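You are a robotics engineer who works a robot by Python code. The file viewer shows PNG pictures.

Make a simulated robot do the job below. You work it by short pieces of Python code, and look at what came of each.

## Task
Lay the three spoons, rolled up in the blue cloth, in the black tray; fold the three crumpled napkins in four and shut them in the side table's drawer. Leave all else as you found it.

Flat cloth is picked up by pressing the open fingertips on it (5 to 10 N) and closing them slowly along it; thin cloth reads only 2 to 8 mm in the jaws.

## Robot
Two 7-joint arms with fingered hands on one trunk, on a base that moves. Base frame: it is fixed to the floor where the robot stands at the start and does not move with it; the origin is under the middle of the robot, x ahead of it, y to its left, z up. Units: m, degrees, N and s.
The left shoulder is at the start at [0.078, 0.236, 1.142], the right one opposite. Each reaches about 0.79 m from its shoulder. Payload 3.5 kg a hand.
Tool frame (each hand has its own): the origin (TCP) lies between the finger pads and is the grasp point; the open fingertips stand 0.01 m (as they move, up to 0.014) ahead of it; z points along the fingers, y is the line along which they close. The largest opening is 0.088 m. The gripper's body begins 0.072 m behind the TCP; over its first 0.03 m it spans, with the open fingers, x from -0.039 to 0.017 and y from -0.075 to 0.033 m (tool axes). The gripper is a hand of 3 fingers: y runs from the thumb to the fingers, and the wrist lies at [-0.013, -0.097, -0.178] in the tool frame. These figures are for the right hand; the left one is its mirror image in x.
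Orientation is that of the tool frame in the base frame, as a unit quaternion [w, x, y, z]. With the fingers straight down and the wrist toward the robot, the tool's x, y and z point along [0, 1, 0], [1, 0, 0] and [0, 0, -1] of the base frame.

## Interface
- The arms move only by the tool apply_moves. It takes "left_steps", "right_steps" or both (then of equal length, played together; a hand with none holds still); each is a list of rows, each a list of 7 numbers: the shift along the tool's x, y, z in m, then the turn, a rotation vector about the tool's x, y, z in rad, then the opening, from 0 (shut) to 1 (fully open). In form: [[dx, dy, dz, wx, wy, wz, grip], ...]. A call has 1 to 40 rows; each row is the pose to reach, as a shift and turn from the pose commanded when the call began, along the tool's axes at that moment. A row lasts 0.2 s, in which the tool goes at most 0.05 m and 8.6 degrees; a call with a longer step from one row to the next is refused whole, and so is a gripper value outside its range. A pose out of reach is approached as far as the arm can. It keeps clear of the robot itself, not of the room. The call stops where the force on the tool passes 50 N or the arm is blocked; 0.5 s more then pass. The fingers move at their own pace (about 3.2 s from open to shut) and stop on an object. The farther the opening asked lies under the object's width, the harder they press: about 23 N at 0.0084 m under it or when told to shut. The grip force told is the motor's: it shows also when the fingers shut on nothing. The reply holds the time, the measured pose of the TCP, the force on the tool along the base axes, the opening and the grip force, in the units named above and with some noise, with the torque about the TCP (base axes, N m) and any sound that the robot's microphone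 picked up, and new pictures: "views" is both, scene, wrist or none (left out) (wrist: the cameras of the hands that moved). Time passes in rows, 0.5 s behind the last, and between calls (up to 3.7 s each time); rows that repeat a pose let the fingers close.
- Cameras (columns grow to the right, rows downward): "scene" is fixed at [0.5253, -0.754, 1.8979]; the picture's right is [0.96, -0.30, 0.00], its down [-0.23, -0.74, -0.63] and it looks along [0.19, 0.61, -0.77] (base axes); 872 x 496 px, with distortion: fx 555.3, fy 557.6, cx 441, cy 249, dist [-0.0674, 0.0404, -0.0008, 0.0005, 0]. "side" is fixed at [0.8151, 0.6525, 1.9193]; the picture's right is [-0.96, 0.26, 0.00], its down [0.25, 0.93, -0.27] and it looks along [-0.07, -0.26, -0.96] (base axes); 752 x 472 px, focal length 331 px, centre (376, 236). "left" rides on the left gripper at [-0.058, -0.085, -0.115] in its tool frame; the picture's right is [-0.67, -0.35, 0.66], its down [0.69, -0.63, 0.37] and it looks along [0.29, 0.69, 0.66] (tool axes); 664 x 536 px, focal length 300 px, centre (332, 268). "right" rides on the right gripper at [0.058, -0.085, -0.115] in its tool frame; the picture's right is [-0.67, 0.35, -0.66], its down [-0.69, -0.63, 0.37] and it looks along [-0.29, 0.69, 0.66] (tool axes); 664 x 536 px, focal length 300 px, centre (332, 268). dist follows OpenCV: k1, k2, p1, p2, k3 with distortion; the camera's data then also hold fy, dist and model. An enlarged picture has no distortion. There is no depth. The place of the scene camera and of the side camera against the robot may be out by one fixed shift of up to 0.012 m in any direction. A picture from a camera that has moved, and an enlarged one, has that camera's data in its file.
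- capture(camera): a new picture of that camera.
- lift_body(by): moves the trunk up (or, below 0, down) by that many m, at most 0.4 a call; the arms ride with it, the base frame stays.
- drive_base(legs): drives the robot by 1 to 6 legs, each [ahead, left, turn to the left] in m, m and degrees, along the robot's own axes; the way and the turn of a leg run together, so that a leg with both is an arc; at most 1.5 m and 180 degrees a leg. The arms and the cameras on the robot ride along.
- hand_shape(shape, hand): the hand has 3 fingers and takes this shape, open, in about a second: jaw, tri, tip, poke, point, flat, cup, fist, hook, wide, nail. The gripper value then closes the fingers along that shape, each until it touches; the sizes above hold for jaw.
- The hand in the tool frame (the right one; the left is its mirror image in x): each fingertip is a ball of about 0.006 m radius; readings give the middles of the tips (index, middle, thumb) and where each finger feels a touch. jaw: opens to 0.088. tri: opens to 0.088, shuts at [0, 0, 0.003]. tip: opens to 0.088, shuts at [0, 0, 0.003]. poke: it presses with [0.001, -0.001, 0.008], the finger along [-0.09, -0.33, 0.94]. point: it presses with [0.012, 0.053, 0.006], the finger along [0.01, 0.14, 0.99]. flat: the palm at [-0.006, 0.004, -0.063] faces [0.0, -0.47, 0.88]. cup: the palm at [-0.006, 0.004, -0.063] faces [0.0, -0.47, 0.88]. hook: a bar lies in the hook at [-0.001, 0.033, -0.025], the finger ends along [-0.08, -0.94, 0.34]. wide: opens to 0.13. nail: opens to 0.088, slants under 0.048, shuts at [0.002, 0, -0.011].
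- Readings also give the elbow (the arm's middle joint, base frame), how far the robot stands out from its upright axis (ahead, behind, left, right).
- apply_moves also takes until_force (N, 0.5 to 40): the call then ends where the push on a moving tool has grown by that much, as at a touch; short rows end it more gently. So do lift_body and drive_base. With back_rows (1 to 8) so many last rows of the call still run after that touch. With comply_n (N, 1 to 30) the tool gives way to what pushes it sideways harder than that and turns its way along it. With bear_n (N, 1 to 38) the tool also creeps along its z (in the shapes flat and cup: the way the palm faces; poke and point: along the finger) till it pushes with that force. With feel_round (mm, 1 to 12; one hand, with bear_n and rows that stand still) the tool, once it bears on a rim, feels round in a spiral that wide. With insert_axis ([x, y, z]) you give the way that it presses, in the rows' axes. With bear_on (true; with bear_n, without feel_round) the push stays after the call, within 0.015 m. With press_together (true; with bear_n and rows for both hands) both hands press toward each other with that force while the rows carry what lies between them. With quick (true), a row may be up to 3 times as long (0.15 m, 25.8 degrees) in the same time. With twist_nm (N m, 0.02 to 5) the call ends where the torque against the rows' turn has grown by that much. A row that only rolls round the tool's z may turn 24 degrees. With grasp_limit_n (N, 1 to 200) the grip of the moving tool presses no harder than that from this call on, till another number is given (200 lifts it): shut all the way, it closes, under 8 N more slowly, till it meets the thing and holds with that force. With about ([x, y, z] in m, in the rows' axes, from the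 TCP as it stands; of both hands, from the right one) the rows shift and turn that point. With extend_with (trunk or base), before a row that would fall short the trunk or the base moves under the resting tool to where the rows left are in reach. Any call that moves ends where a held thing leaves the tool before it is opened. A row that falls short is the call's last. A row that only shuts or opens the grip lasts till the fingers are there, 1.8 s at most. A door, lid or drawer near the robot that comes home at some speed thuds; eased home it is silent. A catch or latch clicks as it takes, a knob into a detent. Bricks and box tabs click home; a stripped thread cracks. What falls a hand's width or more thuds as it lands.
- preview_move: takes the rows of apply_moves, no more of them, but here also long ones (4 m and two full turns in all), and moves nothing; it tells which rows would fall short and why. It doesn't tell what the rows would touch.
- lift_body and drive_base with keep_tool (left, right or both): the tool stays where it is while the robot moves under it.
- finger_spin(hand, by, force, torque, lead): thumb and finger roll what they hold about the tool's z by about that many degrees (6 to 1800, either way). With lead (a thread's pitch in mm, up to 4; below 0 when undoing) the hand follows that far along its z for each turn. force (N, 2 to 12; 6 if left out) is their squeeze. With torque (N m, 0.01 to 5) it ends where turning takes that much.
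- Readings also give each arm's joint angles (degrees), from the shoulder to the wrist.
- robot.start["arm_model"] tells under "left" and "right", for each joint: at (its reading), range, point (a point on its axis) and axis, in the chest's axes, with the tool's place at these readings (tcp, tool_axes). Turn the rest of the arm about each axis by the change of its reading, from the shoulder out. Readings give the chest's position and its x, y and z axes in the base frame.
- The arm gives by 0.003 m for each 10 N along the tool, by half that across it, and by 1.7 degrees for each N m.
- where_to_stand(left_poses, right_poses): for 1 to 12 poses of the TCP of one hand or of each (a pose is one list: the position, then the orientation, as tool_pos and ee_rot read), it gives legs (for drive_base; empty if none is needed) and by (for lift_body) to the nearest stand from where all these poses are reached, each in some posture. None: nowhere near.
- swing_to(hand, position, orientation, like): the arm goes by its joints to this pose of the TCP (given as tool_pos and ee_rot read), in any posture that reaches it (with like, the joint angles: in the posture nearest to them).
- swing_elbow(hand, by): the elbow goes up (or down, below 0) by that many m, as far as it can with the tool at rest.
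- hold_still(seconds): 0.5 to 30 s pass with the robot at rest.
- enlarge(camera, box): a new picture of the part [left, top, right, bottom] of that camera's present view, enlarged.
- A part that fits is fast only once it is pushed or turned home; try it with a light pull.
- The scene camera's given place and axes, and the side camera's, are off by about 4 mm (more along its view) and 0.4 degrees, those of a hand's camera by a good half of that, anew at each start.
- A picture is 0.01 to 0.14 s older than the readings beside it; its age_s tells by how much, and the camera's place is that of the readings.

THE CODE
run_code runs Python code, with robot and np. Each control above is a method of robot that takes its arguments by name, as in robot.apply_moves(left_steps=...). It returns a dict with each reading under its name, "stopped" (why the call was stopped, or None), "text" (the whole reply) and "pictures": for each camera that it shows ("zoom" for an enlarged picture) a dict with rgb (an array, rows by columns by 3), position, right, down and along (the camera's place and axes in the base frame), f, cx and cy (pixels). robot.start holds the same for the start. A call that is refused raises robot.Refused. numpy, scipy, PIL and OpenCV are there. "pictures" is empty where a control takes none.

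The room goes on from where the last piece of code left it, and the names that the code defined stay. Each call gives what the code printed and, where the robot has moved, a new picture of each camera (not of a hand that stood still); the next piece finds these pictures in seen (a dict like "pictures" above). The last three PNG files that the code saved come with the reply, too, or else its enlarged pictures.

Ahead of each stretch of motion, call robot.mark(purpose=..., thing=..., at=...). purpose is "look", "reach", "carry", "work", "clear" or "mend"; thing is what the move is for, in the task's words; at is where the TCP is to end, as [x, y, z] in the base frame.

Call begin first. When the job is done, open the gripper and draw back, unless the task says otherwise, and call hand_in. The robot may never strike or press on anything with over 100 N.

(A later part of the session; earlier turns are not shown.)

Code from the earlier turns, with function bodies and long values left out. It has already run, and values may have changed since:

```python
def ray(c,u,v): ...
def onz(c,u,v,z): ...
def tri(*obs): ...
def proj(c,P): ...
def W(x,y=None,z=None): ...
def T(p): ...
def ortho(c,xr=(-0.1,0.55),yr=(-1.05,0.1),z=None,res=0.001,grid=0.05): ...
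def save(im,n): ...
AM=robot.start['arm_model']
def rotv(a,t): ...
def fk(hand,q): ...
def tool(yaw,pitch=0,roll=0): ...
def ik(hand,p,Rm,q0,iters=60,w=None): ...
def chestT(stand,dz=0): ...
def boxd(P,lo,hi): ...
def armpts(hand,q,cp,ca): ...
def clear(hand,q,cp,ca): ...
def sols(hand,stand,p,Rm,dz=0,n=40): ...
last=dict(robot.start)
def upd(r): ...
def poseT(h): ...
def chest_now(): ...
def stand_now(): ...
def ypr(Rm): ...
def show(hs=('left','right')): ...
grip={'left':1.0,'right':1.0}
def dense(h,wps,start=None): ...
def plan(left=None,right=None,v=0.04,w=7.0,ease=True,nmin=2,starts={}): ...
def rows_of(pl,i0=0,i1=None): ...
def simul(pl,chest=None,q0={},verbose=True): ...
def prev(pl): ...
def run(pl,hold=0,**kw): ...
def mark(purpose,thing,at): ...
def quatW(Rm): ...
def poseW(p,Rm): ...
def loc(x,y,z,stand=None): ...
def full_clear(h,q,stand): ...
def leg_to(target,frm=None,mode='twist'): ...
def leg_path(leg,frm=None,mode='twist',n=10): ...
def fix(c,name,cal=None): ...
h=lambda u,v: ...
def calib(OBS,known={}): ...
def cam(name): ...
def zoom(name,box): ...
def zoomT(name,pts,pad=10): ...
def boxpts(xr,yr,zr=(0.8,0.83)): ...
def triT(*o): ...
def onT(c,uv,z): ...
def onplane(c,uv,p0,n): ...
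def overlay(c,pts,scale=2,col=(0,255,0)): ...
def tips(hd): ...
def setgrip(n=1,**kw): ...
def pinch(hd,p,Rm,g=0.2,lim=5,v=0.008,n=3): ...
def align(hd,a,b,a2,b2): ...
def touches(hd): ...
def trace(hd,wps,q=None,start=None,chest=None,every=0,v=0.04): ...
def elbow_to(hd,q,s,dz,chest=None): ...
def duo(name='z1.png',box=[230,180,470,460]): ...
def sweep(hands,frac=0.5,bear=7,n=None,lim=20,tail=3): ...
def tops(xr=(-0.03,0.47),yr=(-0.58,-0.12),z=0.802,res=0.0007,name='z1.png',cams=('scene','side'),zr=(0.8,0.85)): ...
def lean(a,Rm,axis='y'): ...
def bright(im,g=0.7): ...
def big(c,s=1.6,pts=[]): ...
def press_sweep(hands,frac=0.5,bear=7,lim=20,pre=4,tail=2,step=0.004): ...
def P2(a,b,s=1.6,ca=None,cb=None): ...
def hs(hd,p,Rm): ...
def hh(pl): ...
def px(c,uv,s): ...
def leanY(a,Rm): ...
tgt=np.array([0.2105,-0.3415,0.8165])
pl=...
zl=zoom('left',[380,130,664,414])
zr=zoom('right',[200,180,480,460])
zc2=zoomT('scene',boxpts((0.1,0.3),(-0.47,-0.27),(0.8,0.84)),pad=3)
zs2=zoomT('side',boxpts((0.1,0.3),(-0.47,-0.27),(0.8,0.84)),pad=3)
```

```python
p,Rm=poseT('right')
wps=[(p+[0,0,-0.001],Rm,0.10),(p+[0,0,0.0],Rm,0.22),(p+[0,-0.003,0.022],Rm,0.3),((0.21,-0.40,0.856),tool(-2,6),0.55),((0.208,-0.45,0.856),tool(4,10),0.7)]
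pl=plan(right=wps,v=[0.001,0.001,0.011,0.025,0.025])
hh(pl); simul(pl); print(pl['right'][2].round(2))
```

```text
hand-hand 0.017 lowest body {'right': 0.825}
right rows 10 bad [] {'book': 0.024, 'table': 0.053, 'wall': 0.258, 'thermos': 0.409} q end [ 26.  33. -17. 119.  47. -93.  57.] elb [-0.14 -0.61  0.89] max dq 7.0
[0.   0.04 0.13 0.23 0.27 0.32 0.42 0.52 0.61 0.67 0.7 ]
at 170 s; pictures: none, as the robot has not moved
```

```python
for yw,pt,ly in ((-11,3,0),(-11,10,0),(-11,10,10),(-15,10,12),(-11,20,10),(-5,10,15)):
    wps=[(p+[0,0,-0.001],Rm,0.10),(p+[0,0,0.0],Rm,0.22),(p+[0,-0.003,0.022],Rm,0.3),((0.21,-0.40,0.856),leanY(ly*.5,tool(yw,pt*.7)),0.55),((0.208,-0.45,0.856),leanY(ly,tool(yw,pt)),0.7),((0.208,-0.455,0.815),leanY(ly,tool(yw,pt)),0.7),((0.165,-0.47,0.83),leanY(ly,tool(yw,pt)),0.7)]
    pl=plan(right=wps,v=[0.001,0.001,0.011,0.025,0.025,0.02,0.02])
    print(yw,pt,ly); hh(pl); simul(pl)
```

```text
-11 3 0
hand-hand 0.017 lowest body {'right': 0.824}
right rows 15 bad [] {'book': 0.054, 'table': 0.053, 'wall': 0.258, 'thermos': 0.409} q end [  20.   26.  -14.  123.   44. -111.   71.] elb [-0.17 -0.58  0.87] max dq 7.0
-11 10 0
hand-hand 0.017 lowest body {'right': 0.82}
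right rows 15 bad [] {'book': 0.032, 'table': 0.048, 'wall': 0.258, 'thermos': 0.409} q end [  17.   31.  -19.  126.   35. -100.   72.] elb [-0.18 -0.6   0.88] max dq 6.0
-11 10 10
hand-hand 0.017 lowest body {'right': 0.818}
right rows 15 bad [] {'book': 0.033, 'table': 0.046, 'wall': 0.258, 'thermos': 0.409} q end [  21.   32.  -26.  125.   29. -108.   75.] elb [-0.17 -0.6   0.88] max dq 6.0
-15 10 12
hand-hand 0.017 lowest body {'right': 0.817}
right rows 15 bad [] {'book': 0.043, 'table': 0.044, 'wall': 0.258, 'thermos': 0.409} q end [  21.   30.  -27.  125.   26. -112.   79.] elb [-0.16 -0.59  0.87] max dq 6.0
-11 20 10
hand-hand 0.017 lowest body {'right': 0.811}
right rows 15 bad [] {'book': 0.007, 'table': 0.036, 'wall': 0.258, 'thermos': 0.409} q end [ 18.  38. -32. 127.  15. -96.  79.] elb [-0.18 -0.63  0.89] max dq 6.0
-5 10 15
hand-hand 0.017 lowest body {'right': 0.818}
right rows 15 bad [] {'book': 0.023, 'table': 0.045, 'wall': 0.258, 'thermos': 0.409} q end [  22.   34.  -28.  126.   30. -106.   69.] elb [-0.16 -0.61  0.89] max dq 6.0
at 170 s; pictures: none, as the robot has not moved
```

```python
wps=[(p+[0,0,-0.001],Rm,0.10),(p+[0,0,0.0],Rm,0.22),(p+[0,-0.003,0.022],Rm,0.3),((0.21,-0.40,0.856),tool(-11,3),0.55),((0.208,-0.445,0.856),tool(-11,3),0.7)]
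pl=plan(right=wps,v=[0.0005,0.0005,0.011,0.025,0.025])
mark('mend','blue cloth',(0.208,-0.445,0.856))
r=run(pl); upd(robot.hand_shape(shape='jaw',hand='right')); grip['right']=1.0
show(); print(tips('right'))
zr=zoom('right',[60,60,500,500]); save(bright(overlay(zr,tips('right'),1.3),0.6),'z1.png')
zc2=zoomT('scene',boxpts((0.13,0.27),(-0.50,-0.36),(0.8,0.83)),pad=3); save(big(zc2,1.3),'z2.png')
zs2=zoomT('side',boxpts((0.13,0.27),(-0.50,-0.27),(0.8,0.83)),pad=3); save(big(zs2,1.3),'z3.png')
```

```text
t 174.7 stand [-0.287 -0.213 -4.6  ] stopped None
left [ 0.2877 -0.2516  0.8249] ypr [-21.5  16.1 -18.9] w 0.0083 gf 9.9 F [-2.8  0.1 -2. ] q [59, 38, -63, 94, 35, -46, 82] elb [0.05 0.12 0.99] {'book': 0.486, 'table': 0.051, 'wall': 0.188, 'thermos': 0.199}
right [ 0.2078 -0.4456  0.855 ] ypr [-11.2   2.8   0.1] w 0.0799 gf 0.1 F [ 0.9 -0.8 -1.8] q [30, 22, -15, 117, 46, -117, 74] elb [-0.11 -0.56  0.88] {'book': 0.077, 'table': 0.072, 'wall': 0.264, 'thermos': 0.5}
[array([ 0.2563, -0.4502,  0.8557]), array([ 0.2517, -0.4636,  0.8535]), array([ 0.1601, -0.4352,  0.8499])]
at 175 s; pictures: scene, right, side, z1.png, z2.png, z3.png
```

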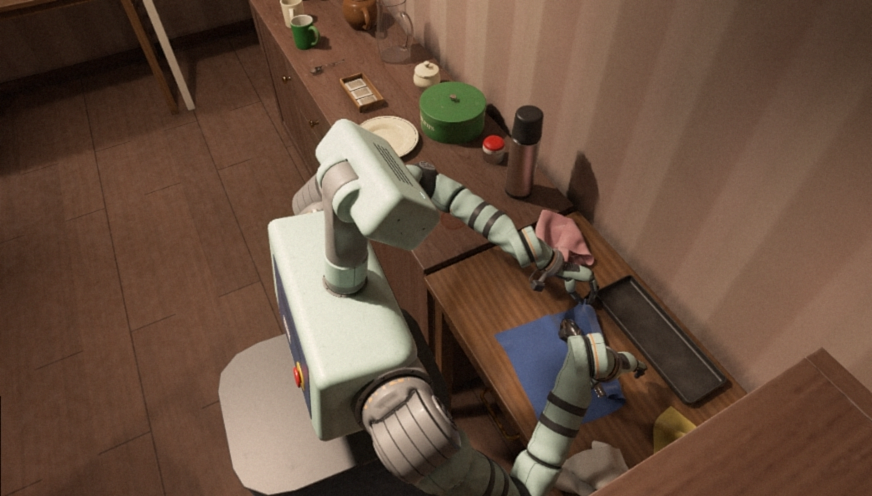

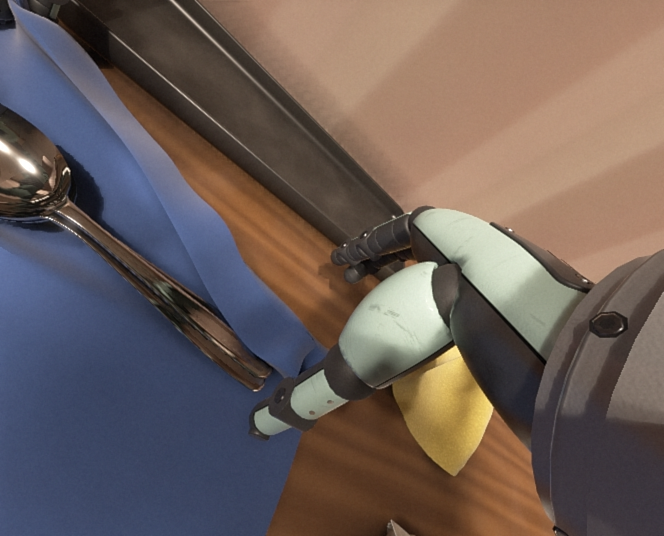

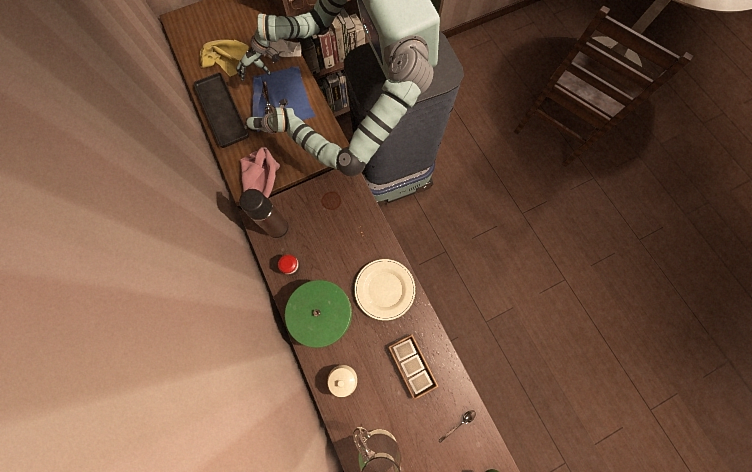

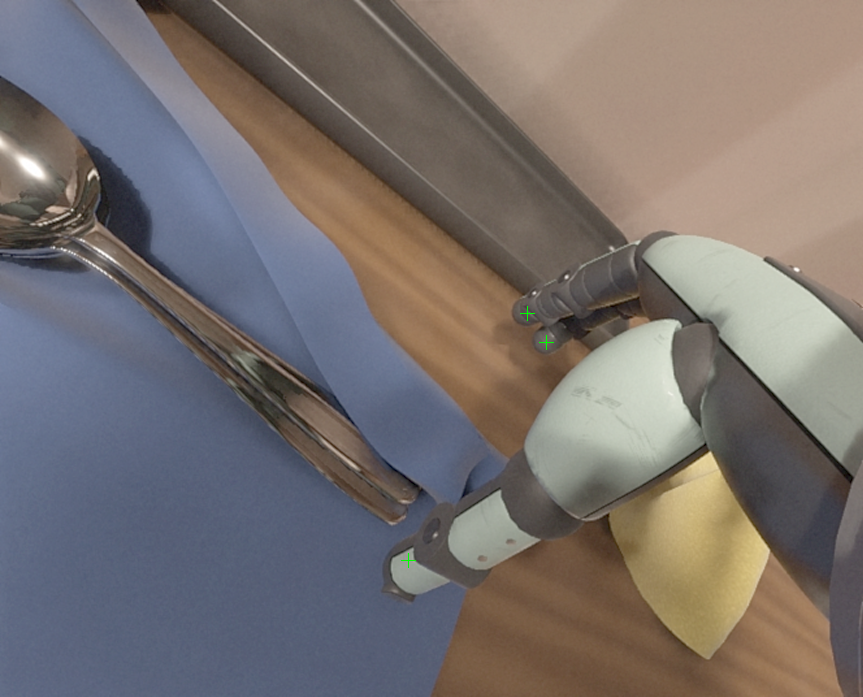

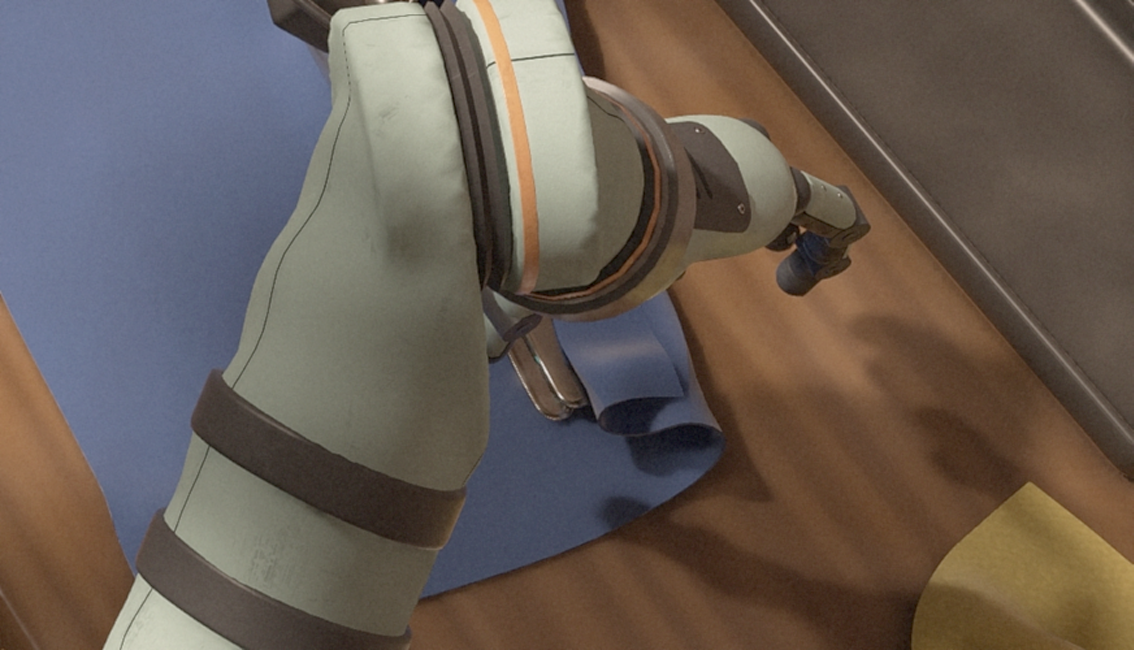

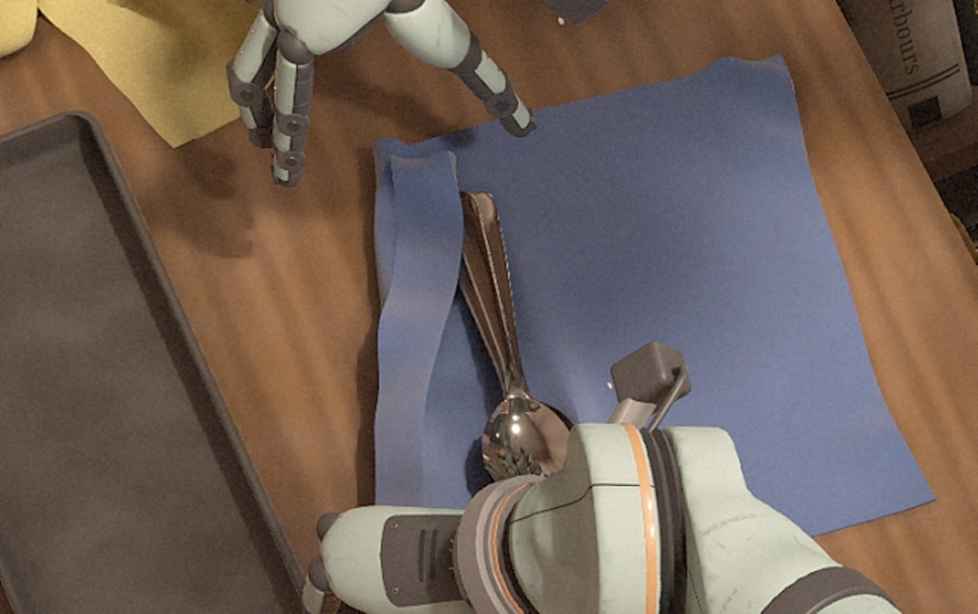

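```python
for nm,sc,sd,rr in [('hemcorner',(682,396),(392,156),None),('fold',(600,418),(455,156),None),('loop',(722,440),(374,144),None),('endfront',(558,418),(488,194),(400,522)),('endtop',(577,405),(468,194),(412,500))]:
    o=[px(zc2,sc,1.3),px(zs2,sd,1.3)]+([px(zr,rr,1.3)] if rr else [])
    p_,e=triT(*o); print(nm,p_.round(4),e)
print('junction',triT(px(zr,(92,225),1.3),px(zs2,(517,392),1.3)))
print('hem top',triT(px(zr,(470,470),1.3),px(zc2,(640,400),1.3)))
a=zoomT('scene',boxpts((0.18,0.22),(-0.485,-0.44),(0.8,0.83)),pad=1); save(big(a,1.0),'z1.png')
```

```text
hemcorner [ 0.213  -0.4719  0.8223] [0.0006, 0.0006]
fold [ 0.188  -0.4644  0.8176] [0.0003, 0.0003]
loop [ 0.2178 -0.4877  0.816 ] [0.0008, 0.0008]
endfront [ 0.183  -0.4539  0.8021] [0.0008, 0.001, 0.0005]
endtop [ 0.1905 -0.4542  0.8053] [0.0004, 0.0005, 0.0008]
junction (array([ 0.2091, -0.3299,  0.8258]), [0.0007, 0.0007])
hem top (array([ 0.2036, -0.4657,  0.8192]), [0.0018, 0.0018])
at 175 s; pictures: z1.png
```

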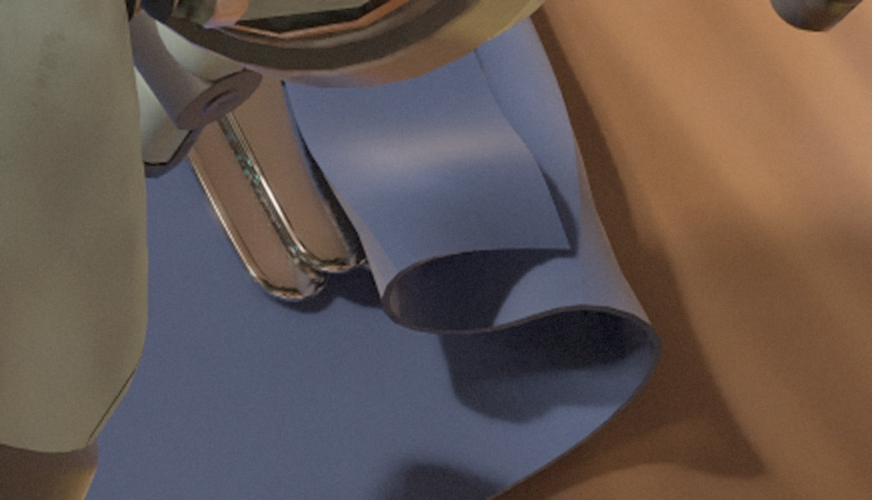

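```python
tgt=np.array([0.2025,-0.456,0.8195]); Rm=tool(-11,3)
mark('mend','blue cloth',tgt)
pl=plan(right=[((0.204,-0.452,0.842),Rm,0.55),(tgt,Rm,0.44)],v=[0.003,0.008],w=4)
rw=rows_of(pl); e=rw['right_steps'][-1][:6]
rw['right_steps']+=[e+[0.44*(1-i/6)] for i in range(1,7)]+[e+[0.0]]*2
r=upd(robot.apply_moves(**rw,grasp_limit_n=10)); grip['right']=0
show(['right']); print(tips('right'))
a=zoom('right',[200,220,420,440]); b=zoomT('side',boxpts((0.16,0.25),(-0.49,-0.42),(0.8,0.83)),pad=2); c_=zoomT('scene',boxpts((0.16,0.25),(-0.49,-0.42),(0.8,0.83)),pad=2)
save(bright(overlay(a,tips('right'),1.3),0.5),'z1.png'); save(bright(overlay(b,[],1),0.5),'z2.png'); save(bright(overlay(c_,[],1),0.5),'z3.png')
```

```text
t 179.9 stand [-0.287 -0.213 -4.6  ] stopped None
right [ 0.2019 -0.4562  0.8197] ypr [-11.2   2.8   0.1] w 0.0122 gf 9.5 F [-1.5 -0.5 -1.6] q [26, 26, -18, 115, 42, -107, 72] elb [-0.13 -0.58  0.88] {'book': 0.059, 'table': 0.061, 'wall': 0.27, 'thermos': 0.512}
  | right joints allow a turn about the tool's z of: [70.0, -300.0]
[array([ 0.2121, -0.4537,  0.8179]), array([ 0.2098, -0.4672,  0.8186]), array([ 0.1983, -0.4546,  0.8194])]
at 180 s; pictures: scene, right, side, z1.png, z2.png, z3.png
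```

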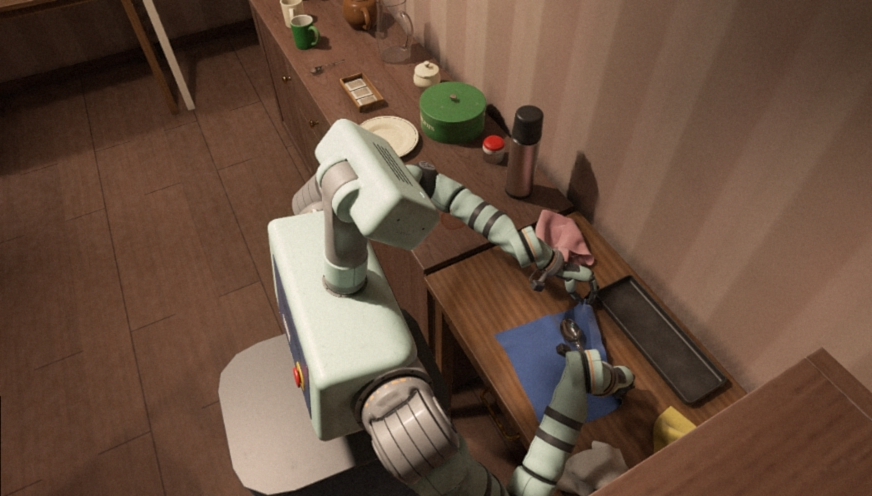

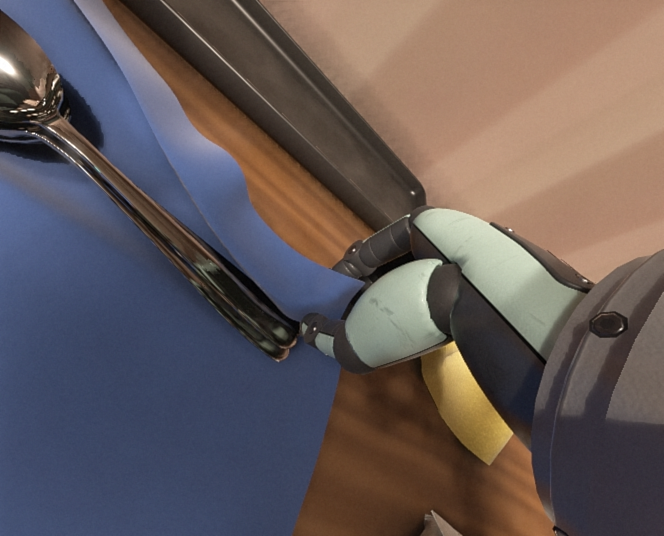

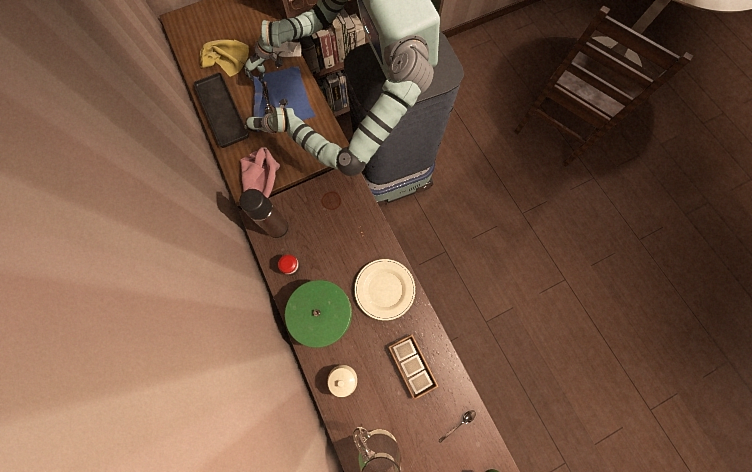

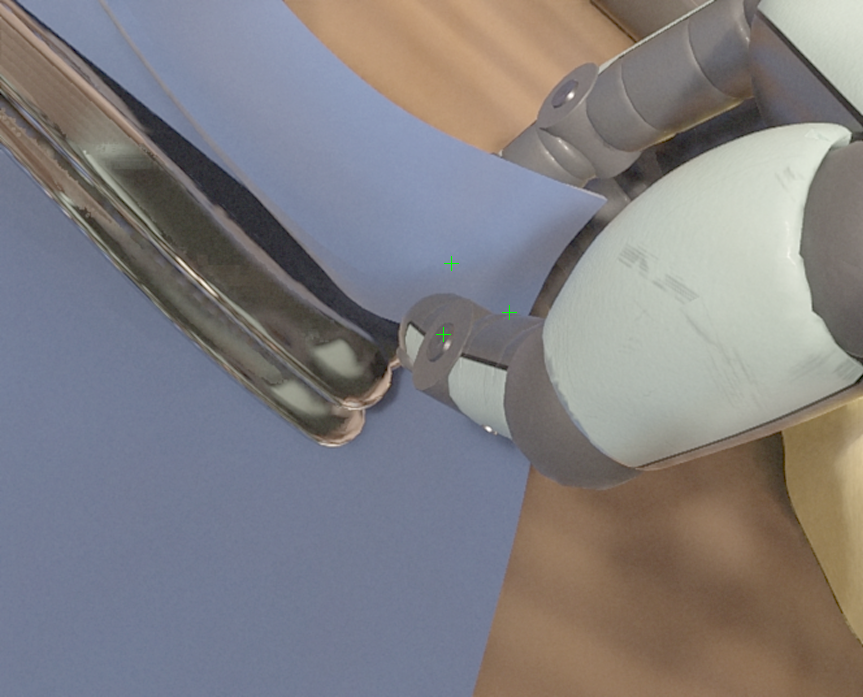

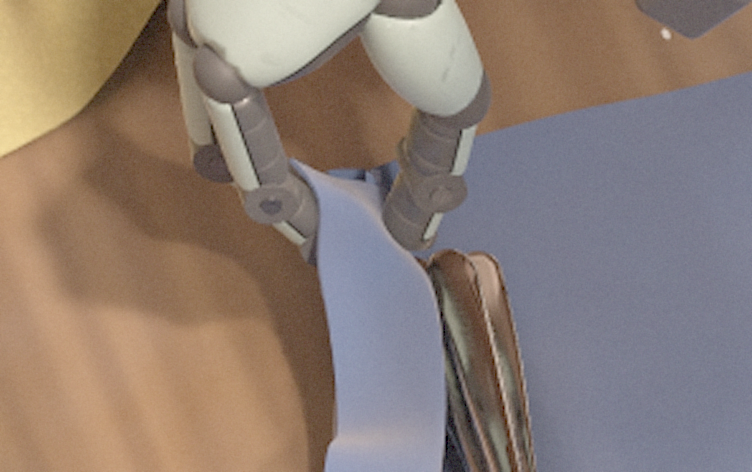

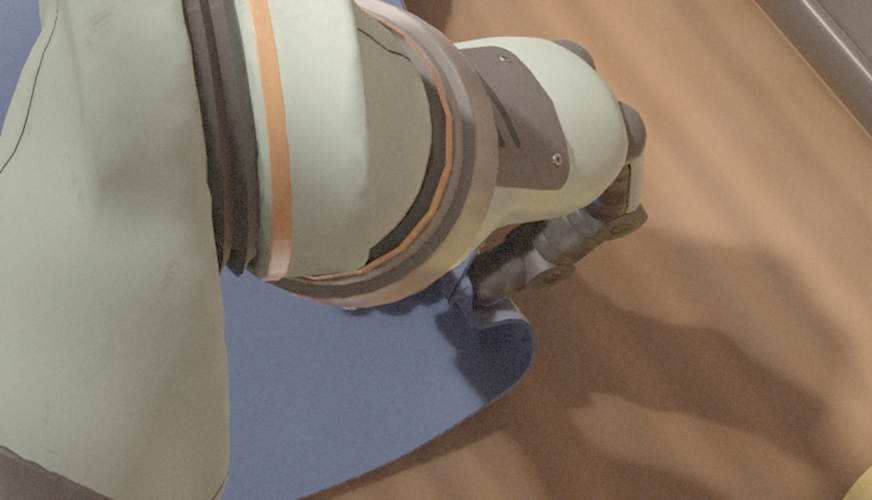

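```python
def drive_sim(stand,keep=('left','right'),dz=0):
    leg=leg_to(stand); out={}
    for hd in keep:
        q=np.array(last[hd+'_joint angles'],float); p,Rm=poseT(hd); mb=9
        for k,s in enumerate(leg_path(leg)):
            cp,ca=chestT(s,dz*k/10); q,ok=ik(hd,ca.T@(p-cp),ca.T@Rm,q); mb=min(mb,clear(hd,q,cp,ca)[0]['book'])
        out[hd]=q
    return out
seqL=[[((0.275,-0.248,0.848),leanY(14,tool(-22,14)),0),((0.24,-0.244,0.856),leanY(7,tool(-17,24)),0),((0.203,-0.242,0.832),tool(-12,35),0)],
      [((0.17,-0.22,0.84),tool(-15,30),0.4),((0.11,-0.20,0.85),tool(-50,10),0.4),((0.075,-0.232,0.812),tool(-85,0),0.4)],
      [((0.12,-0.235,0.90),tool(-85,0),0),((0.2,-0.245,0.93),tool(-80,0),0),((0.30,-0.255,0.84),lean(-25,tool(-70,0)),0)]]
seqR=[[((0.203,-0.462,0.838),tool(-11,12),0),((0.182,-0.466,0.842),tool(-11,22),0),((0.155,-0.466,0.82),tool(-11,32),0)],
      [((0.13,-0.48,0.84),tool(-5,25),0.4),((0.08,-0.48,0.85),tool(35,10),0.4),((0.045,-0.455,0.812),tool(65,0),0.4)],
      [((0.09,-0.46,0.90),tool(60,0),0),((0.17,-0.47,0.93),tool(50,0),0),((0.28,-0.48,0.83),lean(-20,tool(45,0)),0)]]
for st in [(-0.287,-0.213,-4.6),(-0.33,-0.15,-4.6),(-0.36,-0.13,-10),(-0.33,-0.12,-12),(-0.38,-0.2,0)]:
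    print('STAND',st); qs=drive_sim(st); ch=chestT(st)
    for hd,sq in (('left',seqL),('right',seqR)):
        q=qs[hd]; s=None
        for w in sq: q,s=trace(hd,w,q,s,ch)
```

```text
STAND (-0.287, -0.213, -4.6)
left book 0.406 elbow-table 0.054 bad 0 q [ 43.  27. -66. 113.  -0. -94. 107.] elb [-0.01  0.09  0.91]
left book 0.406 elbow-table 0.054 bad 0 q [ 74.  48. -86. 120.  70. -46.  28.] elb [0.08 0.14 1.07]
left book 0.461 elbow-table 0.175 bad 0 q [ 86.  15. -75.  24. 147. -84. -18.] elb [ 0.1  -0.04  1.08]
right book 0.02 elbow-table 0.08 bad 0 q [  5.  35. -29. 128.  -7. -72.  79.] elb [-0.25 -0.62  0.87]
right book -0.055 elbow-table 0.11 bad 0 q [ 34.  82. -52. 129.  89. -42.  -8.] elb [-0.17 -0.75  1.09]
right book -0.055 elbow-table 0.184 bad 0 q [ 69.  48. -59.  60. 122. -80.  -4.] elb [ 0.01 -0.63  1.06]
STAND (-0.33, -0.15, -4.6)
left book 0.406 elbow-table 0.068 bad 0 q [ 52.  17. -67.  96.   2. -89. 107.] elb [-0.02  0.09  0.92]
left book 0.406 elbow-table 0.068 bad 0 q [ 77.  36. -83. 104.  79. -48.  20.] elb [0.05 0.14 1.06]
left book 0.461 elbow-table 0.169 bad 3 q [ 89.  11. -89.  24. 159. -78. -18.] elb [ 0.05 -0.    1.08]
right book 0.073 elbow-table 0.095 bad 0 q [  6.  34. -15. 120.   1. -59.  65.] elb [-0.28 -0.55  0.87]
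right book -0.055 elbow-table 0.125 bad 0 q [ 29.  82. -42. 115. 112. -49. -30.] elb [-0.22 -0.69  1.08]
right book -0.053 elbow-table 0.193 bad 1 q [ 80.  32. -55.  11. 129. -93. -29.] elb [ 0.01 -0.48  1.08]
STAND (-0.36, -0.13, -10)
left book 0.406 elbow-table 0.072 bad 0 q [ 53.  20. -64.  93.   3. -88. 109.] elb [-0.02  0.09  0.93]
left book 0.406 elbow-table 0.072 bad 0 q [ 76.  39. -81. 101.  81. -47.  18.] elb [0.05 0.14 1.06]
left book 0.461 elbow-table 0.17 bad 3 q [ 88.   7. -87.   5. 162. -87. -22.] elb [ 0.03 -0.04  1.07]
right book 0.096 elbow-table 0.105 bad 0 q [ 17.  32. -18. 109.   5. -55.  59.] elb [-0.29 -0.53  0.87]
right book -0.032 elbow-table 0.128 bad 0 q [ 40.  70. -44. 103. 116. -62. -32.] elb [-0.25 -0.65  1.05]
right book -0.023 elbow-table 0.189 bad 2 q [ 77.  31. -48.  25. 119. -95. -21.] elb [-0.05 -0.49  1.07]
STAND (-0.33, -0.12, -12)
left book 0.406 elbow-table 0.066 bad 0 q [ 50.  19. -65.  98.   3. -96. 111.] elb [0.01 0.09 0.92]
left book 0.406 elbow-table 0.062 bad 0 q [ 71.  39. -77. 107.  74. -53.  28.] elb [0.08 0.15 1.04]
left book 0.461 elbow-table 0.161 bad 2 q [ 88.   6. -77.   4. 154. -86. -21.] elb [ 0.06 -0.04  1.07]
right book 0.101 elbow-table 0.101 bad 0 q [ 14.  32. -18. 113.   6. -54.  57.] elb [-0.29 -0.52  0.87]
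right book -0.028 elbow-table 0.129 bad 0 q [ 38.  72. -44. 106. 116. -61. -33.] elb [-0.24 -0.65  1.05]
right book -0.021 elbow-table 0.194 bad 2 q [ 84.  23. -51.   4. 124. -96. -33.] elb [-0.01 -0.44  1.09]
STAND (-0.38, -0.2, 0)
left book 0.406 elbow-table 0.08 bad 0 q [ 56.  20. -66.  90.   1. -74. 103.] elb [-0.07  0.08  0.95]
left book 0.406 elbow-table 0.08 bad 0 q [ 87.  37. -93.  94. 101. -35.  -6.] elb [-0.01  0.11  1.11]
left book 0.461 elbow-table 0.184 bad 4 q [ 89.  13. -89.  25. 159. -82. -21.] elb [-0.01 -0.01  1.08]
right book 0.043 elbow-table 0.096 bad 0 q [ 13.  33. -20. 115.  -1. -66.  74.] elb [-0.26 -0.59  0.87]
right book -0.055 elbow-table 0.117 bad 0 q [ 33.  76. -42. 113. 104. -52. -19.] elb [-0.21 -0.71  1.06]
right book -0.055 elbow-table 0.189 bad 2 q [ 76.  36. -52.  24. 124. -90. -19.] elb [-0.02 -0.52  1.07]
at 180 s; pictures: none, as the robot has not moved
```

```python
print(AM['left']['range'],AM['right']['range'])
seqL=[[((0.275,-0.248,0.848),leanY(14,tool(-22,14)),0),((0.24,-0.244,0.856),leanY(7,tool(-17,24)),0),((0.203,-0.242,0.832),tool(-12,35),0)],
      [((0.17,-0.22,0.84),tool(-15,30),0.4),((0.11,-0.22,0.85),tool(-20,15),0.4),((0.075,-0.245,0.812),tool(-25,3),0.4)],
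      [((0.12,-0.245,0.90),tool(-25,3),0),((0.2,-0.25,0.93),tool(-22,0),0),((0.30,-0.265,0.84),tool(-20,-15),0)]]
seqR=[[((0.203,-0.462,0.838),tool(-11,12),0),((0.182,-0.466,0.842),tool(-11,22),0),((0.155,-0.466,0.82),tool(-11,32),0)],
      [((0.13,-0.47,0.84),tool(-8,25),0.4),((0.08,-0.46,0.85),tool(-3,10),0.4),((0.05,-0.445,0.812),tool(0,3),0.4)],
      [((0.09,-0.45,0.90),tool(0,3),0),((0.17,-0.46,0.93),tool(0,0),0),((0.28,-0.47,0.83),tool(0,-15),0)]]
for st in [(-0.287,-0.213,-4.6),(-0.33,-0.15,-4.6),(-0.35,-0.17,-4.6),(-0.36,-0.13,-10),(-0.33,-0.12,-12)]:
    print('STAND',st); qs=drive_sim(st); ch=chestT(st)
    for hd,sq in (('left',seqL),('right',seqR)):
        q=qs[hd]; s=None
        for w in sq: q,s=trace(hd,w,q,s,ch)
```

```text
[[-66.0, 170.0], [-23.0, 147.0], [-147.0, 147.0], [2.0, 144.0], [-164.0, 164.0], [-164.0, 164.0], [-172.0, 172.0]] [[-66.0, 170.0], [-23.0, 147.0], [-147.0, 147.0], [2.0, 144.0], [-164.0, 164.0], [-164.0, 164.0], [-172.0, 172.0]]
STAND (-0.287, -0.213, -4.6)
left book 0.406 elbow-table 0.054 bad 0 q [ 43.  27. -66. 113.  -0. -94. 107.] elb [-0.01  0.09  0.91]
left book 0.406 elbow-table 0.035 bad 0 q [  37.   22.  -59.  127.   42. -116.   94.] elb [-0.03  0.08  0.88]
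left book 0.406 elbow-table 0.035 bad 0 q [  66.    9.  -34.   65.   62. -103.   62.] elb [ 0.07 -0.03  0.99]
right book 0.02 elbow-table 0.08 bad 0 q [  5.  35. -29. 128.  -7. -72.  79.] elb [-0.25 -0.62  0.87]
right book -0.003 elbow-table 0.11 bad 4 q [   1.   35.  -20.  142.   40. -103.   67.] elb [-0.27 -0.62  0.88]
right book 0.02 elbow-table 0.066 bad 4 q [  47.   21.   -8.   83.   60. -116.   52.] elb [-0.03 -0.54  0.93]
STAND (-0.33, -0.15, -4.6)
left book 0.406 elbow-table 0.068 bad 0 q [ 52.  17. -67.  96.   2. -89. 107.] elb [-0.02  0.09  0.92]
left book 0.406 elbow-table 0.055 bad 0 q [  46.   14.  -58.  111.   42. -110.   92.] elb [-0.04  0.08  0.9 ]
left book 0.406 elbow-table 0.055 bad 1 q [ 91.  -7. -39.  11.  63. -73.  40.] elb [ 0.02 -0.08  1.09]
right book 0.073 elbow-table 0.095 bad 0 q [  6.  34. -15. 120.   1. -59.  65.] elb [-0.28 -0.55  0.87]
right book 0.021 elbow-table 0.125 bad 0 q [  4.  47. -13. 134.  49. -89.  63.] elb [-0.29 -0.61  0.92]
right book 0.007 elbow-table 0.14 bad 0 q [ 56.  35. -22.  66.  70. -96.  43.] elb [-0.05 -0.53  0.99]
STAND (-0.35, -0.17, -4.6)
left book 0.406 elbow-table 0.071 bad 0 q [ 52.  21. -65.  96.   2. -85. 106.] elb [-0.04  0.09  0.93]
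left book 0.406 elbow-table 0.07 bad 0 q [  48.   19.  -58.  111.   44. -106.   91.] elb [-0.05  0.09  0.91]
left book 0.406 elbow-table 0.07 bad 1 q [ 93.  -6. -41.   4.  67. -69.  33.] elb [ 0.  -0.1  1.1]
right book 0.062 elbow-table 0.096 bad 0 q [ 11.  33. -19. 117.   0. -62.  68.] elb [-0.28 -0.57  0.87]
right book 0.018 elbow-table 0.121 bad 0 q [ 10.  43. -16. 132.  48. -93.  65.] elb [-0.28 -0.61  0.9 ]
right book 0.011 elbow-table 0.145 bad 0 q [ 60.  31. -21.  58.  66. -95.  41.] elb [-0.05 -0.53  1.  ]
STAND (-0.36, -0.13, -10)
left book 0.406 elbow-table 0.072 bad 0 q [ 53.  20. -64.  93.   3. -88. 109.] elb [-0.02  0.09  0.93]
left book 0.406 elbow-table 0.064 bad 0 q [  48.   17.  -56.  108.   43. -108.   93.] elb [-0.04  0.09  0.91]
left book 0.406 elbow-table 0.064 bad 1 q [ 85.   2. -42.  24.  63. -78.  48.] elb [ 0.02 -0.05  1.07]
right book 0.096 elbow-table 0.105 bad 0 q [ 17.  32. -18. 109.   5. -55.  59.] elb [-0.29 -0.53  0.87]
right book 0.042 elbow-table 0.128 bad 0 q [ 17.  46. -19. 124.  52. -87.  58.] elb [-0.3  -0.59  0.92]
right book 0.032 elbow-table 0.177 bad 0 q [ 72.  25. -27.  36.  67. -83.  26.] elb [-0.05 -0.47  1.04]
STAND (-0.33, -0.12, -12)
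left book 0.406 elbow-table 0.066 bad 0 q [ 50.  19. -65.  98.   3. -96. 111.] elb [0.01 0.09 0.92]
left book 0.406 elbow-table 0.04 bad 0 q [  43.   14.  -55.  112.   41. -115.   95.] elb [-0.03  0.08  0.89]
left book 0.406 elbow-table 0.04 bad 0 q [ 80.   3. -34.  34.  57. -87.  54.] elb [ 0.05 -0.04  1.05]
right book 0.101 elbow-table 0.101 bad 0 q [ 14.  32. -18. 113.   6. -54.  57.] elb [-0.29 -0.52  0.87]
right book 0.045 elbow-table 0.129 bad 0 q [ 14.  48. -18. 127.  53. -85.  57.] elb [-0.31 -0.59  0.92]
right book 0.03 elbow-table 0.167 bad 0 q [ 67.  28. -28.  49.  70. -88.  32.] elb [-0.05 -0.49  1.02]
at 180 s; pictures: none, as the robot has not moved
```

```python
st=(-0.33,-0.105,-13)
qs=drive_sim(st); ch=chestT(st)
seqL[2][-1]=((0.30,-0.265,0.84),tool(-20,-8),0)
for hd,sq in (('left',seqL),('right',seqR)):
    q=qs[hd]; print(hd,q.round(0)); s=None
    for w in sq: q,s=trace(hd,w,q,s,ch)
mark('work','blue cloth',poseT('right')[0])
leg=leg_to(st); print(leg)
r=upd(robot.drive_base(legs=[leg],keep_tool='both')); show()
zc2=zoomT('scene',boxpts((0.1,0.3),(-0.50,-0.23),(0.8,0.84)),pad=3); save(big(zc2,1.3),'z2.png')
zs2=zoomT('side',boxpts((0.1,0.3),(-0.50,-0.23),(0.8,0.84)),pad=3); save(big(zs2,1.3),'z3.png')
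```

```text
left [ 63.  29. -61.  78.  34. -48.  85.]
left book 0.406 elbow-table 0.066 bad 0 q [ 51.  18. -65.  96.   3. -97. 112.] elb [0.01 0.1  0.92]
left book 0.406 elbow-table 0.039 bad 0 q [  43.   12.  -55.  110.   40. -115.   96.] elb [-0.03  0.08  0.89]
left book 0.406 elbow-table 0.04 bad 0 q [ 74.   5. -36.  46.  51. -86.  61.] elb [ 0.05 -0.01  1.02]
right [ 38.  31. -18.  94.  47. -89.  53.]
right book 0.112 elbow-table 0.104 bad 0 q [ 14.  32. -16. 111.   8. -52.  54.] elb [-0.3  -0.51  0.87]
right book 0.054 elbow-table 0.131 bad 0 q [ 14.  49. -18. 125.  54. -83.  54.] elb [-0.31 -0.58  0.93]
right book 0.038 elbow-table 0.172 bad 0 q [ 69.  28. -29.  44.  71. -85.  28.] elb [-0.05 -0.48  1.03]
[-0.058813420602883804, 0.10053813846003973, -8.4]
t 183.2 stand [ -0.331  -0.107 -13.1  ] stopped None
left [ 0.2873 -0.2527  0.8249] ypr [-21.4  15.9 -19.3] w 0.0083 gf 10.0 F [-1.6  0.9 -1.1] q [64, 30, -62, 79, 34, -48, 86] elb [0.06 0.12 1.  ] {'book': 0.486, 'table': 0.052, 'wall': 0.188, 'thermos': 0.192}
right [ 0.2014 -0.4567  0.8188] ypr [-10.8   2.9  -0. ] w 0.0119 gf 10.2 F [-0.2 -1.3 -0.9] q [38, 30, -18, 94, 47, -89, 53] elb [-0.18 -0.51  0.92] {'book': 0.125, 'table': 0.061, 'wall': 0.27, 'thermos': 0.513}
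at 183 s; pictures: scene, side, z2.png, z3.png
```

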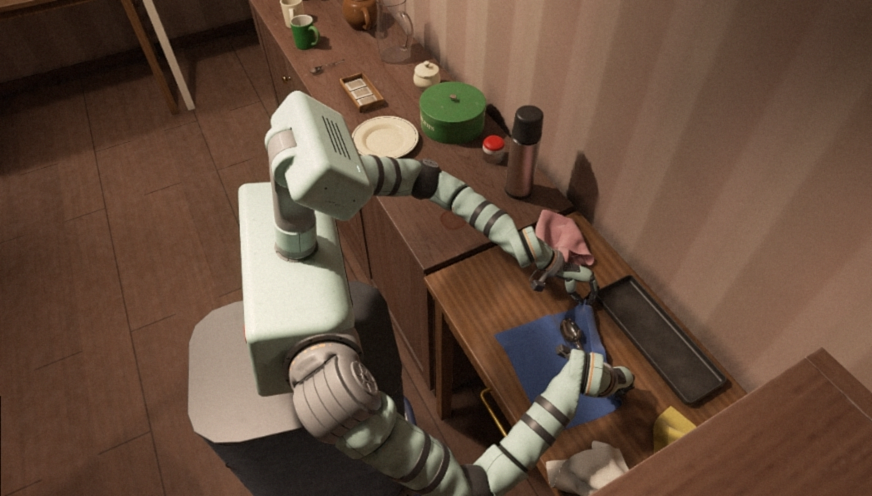

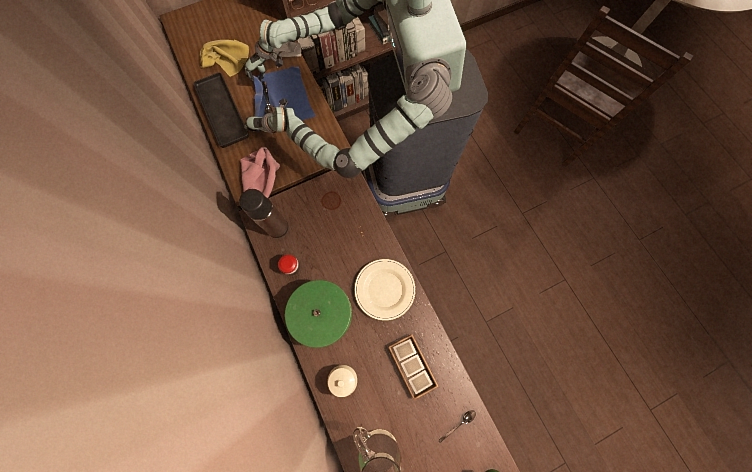

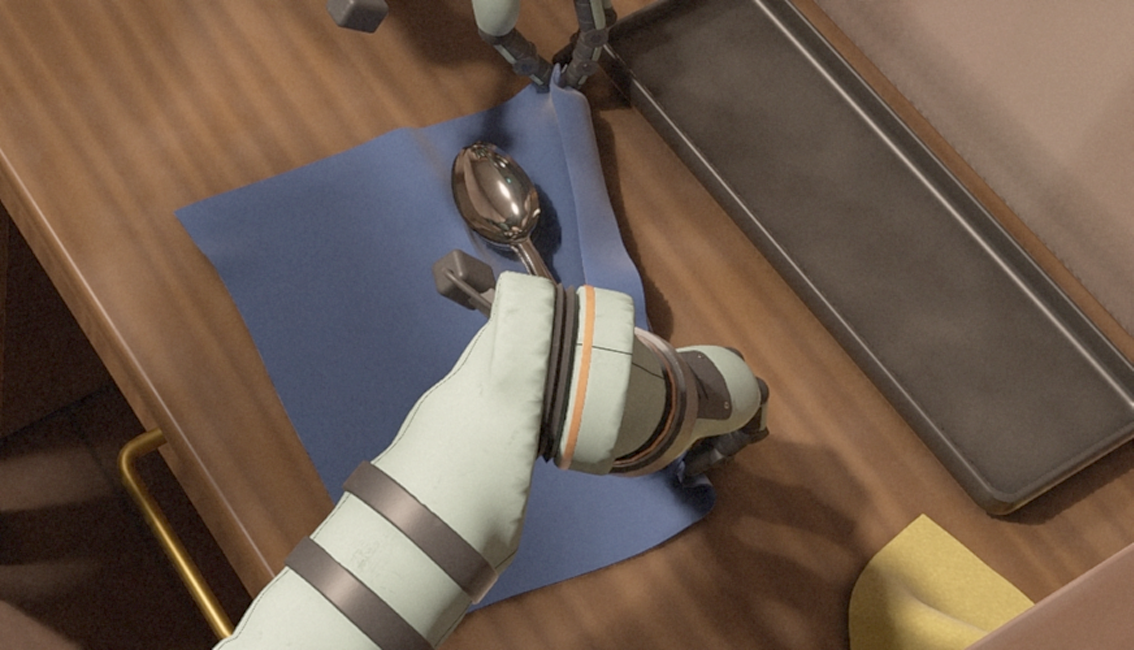

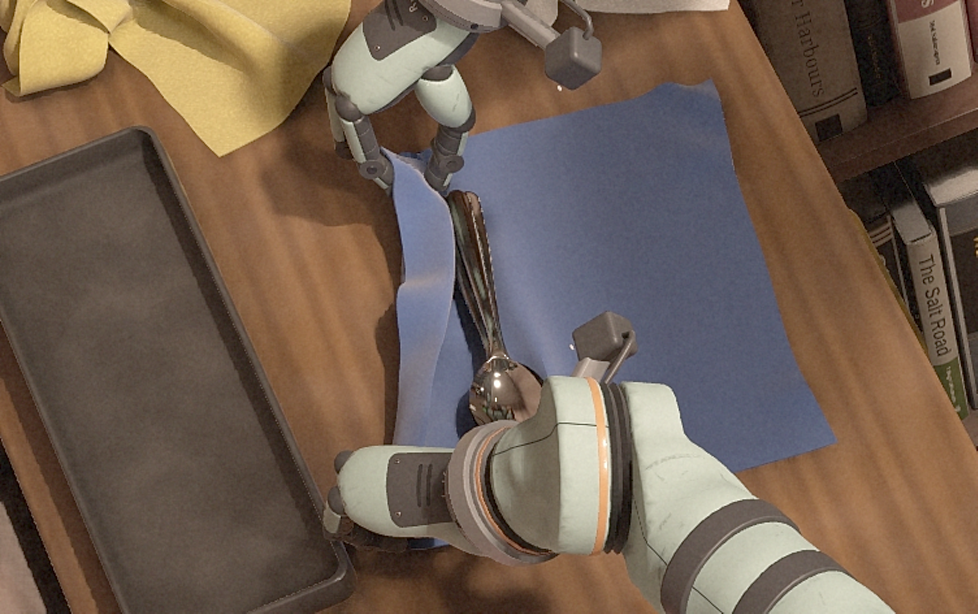

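```python
pl=plan(left=[((0.275,-0.248,0.847),leanY(14,tool(-22,14)),0),((0.242,-0.244,0.856),leanY(7,tool(-17,25)),0),((0.207,-0.243,0.838),tool(-12,38),0)],
        right=[((0.203,-0.462,0.836),tool(-11,12),0),((0.184,-0.465,0.841),tool(-11,24),0),((0.163,-0.466,0.829),tool(-11,38),0)],v=0.009,w=4)
hh(pl); simul(pl)
mark('work','blue cloth',(0.163,-0.466,0.829))
r=run(pl); show()
zl=zoom('left',[280,100,664,484]); zr=zoom('right',[0,100,384,484])
save(np.concatenate([bright(overlay(zl,tips('left'),1),0.6),bright(overlay(zr,tips('right'),1),0.6)],1),'z1.png')
zc2=zoomT('scene',boxpts((0.1,0.27),(-0.50,-0.23),(0.8,0.84)),pad=3); save(big(zc2,1.3),'z2.png')
zs2=zoomT('side',boxpts((0.1,0.27),(-0.50,-0.23),(0.8,0.84)),pad=3); save(big(zs2,1.3),'z3.png')
```

```text
hand-hand 0.07 lowest body {'left': 0.822, 'right': 0.813}
left rows 13 bad [] {'book': 0.406, 'table': 0.04, 'wall': 0.185, 'thermos': 0.192} q end [ 51.  18. -65.  95.  -0. -95. 113.] elb [0.01 0.09 0.92] max dq 5.0
right rows 13 bad [] {'book': 0.115, 'table': 0.031, 'wall': 0.268, 'thermos': 0.513} q end [ 14.  29. -16. 109.  -0. -44.  54.] elb [-0.3  -0.5   0.87] max dq 6.0
t 186.7 stand [ -0.331  -0.107 -13.1  ] stopped None
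left [ 0.2063 -0.2437  0.8386] ypr [-12.1  38.2   0.2] w 0.0083 gf 9.8 F [-2.  -0.4 -2.1] q [51, 18, -64, 96, -1, -96, 112] elb [0.01 0.1  0.92] {'book': 0.405, 'table': 0.044, 'wall': 0.309, 'thermos': 0.266}
right [ 0.1629 -0.4653  0.8293] ypr [-10.9  37.9   0.1] w 0.0119 gf 9.8 F [-1.  -2.2 -1.8] q [14, 29, -15, 110, 0, -45, 53] elb [-0.3  -0.5   0.87] {'book': 0.138, 'table': 0.035, 'wall': 0.352, 'thermos': 0.553}
  | left joints allow a turn about the tool's z of: [170.0, -50.0]
  | right joints allow a turn about the tool's z of: [40.0, -290.0]
at 187 s; pictures: scene, right, left, side, z1.png, z2.png, z3.png
```

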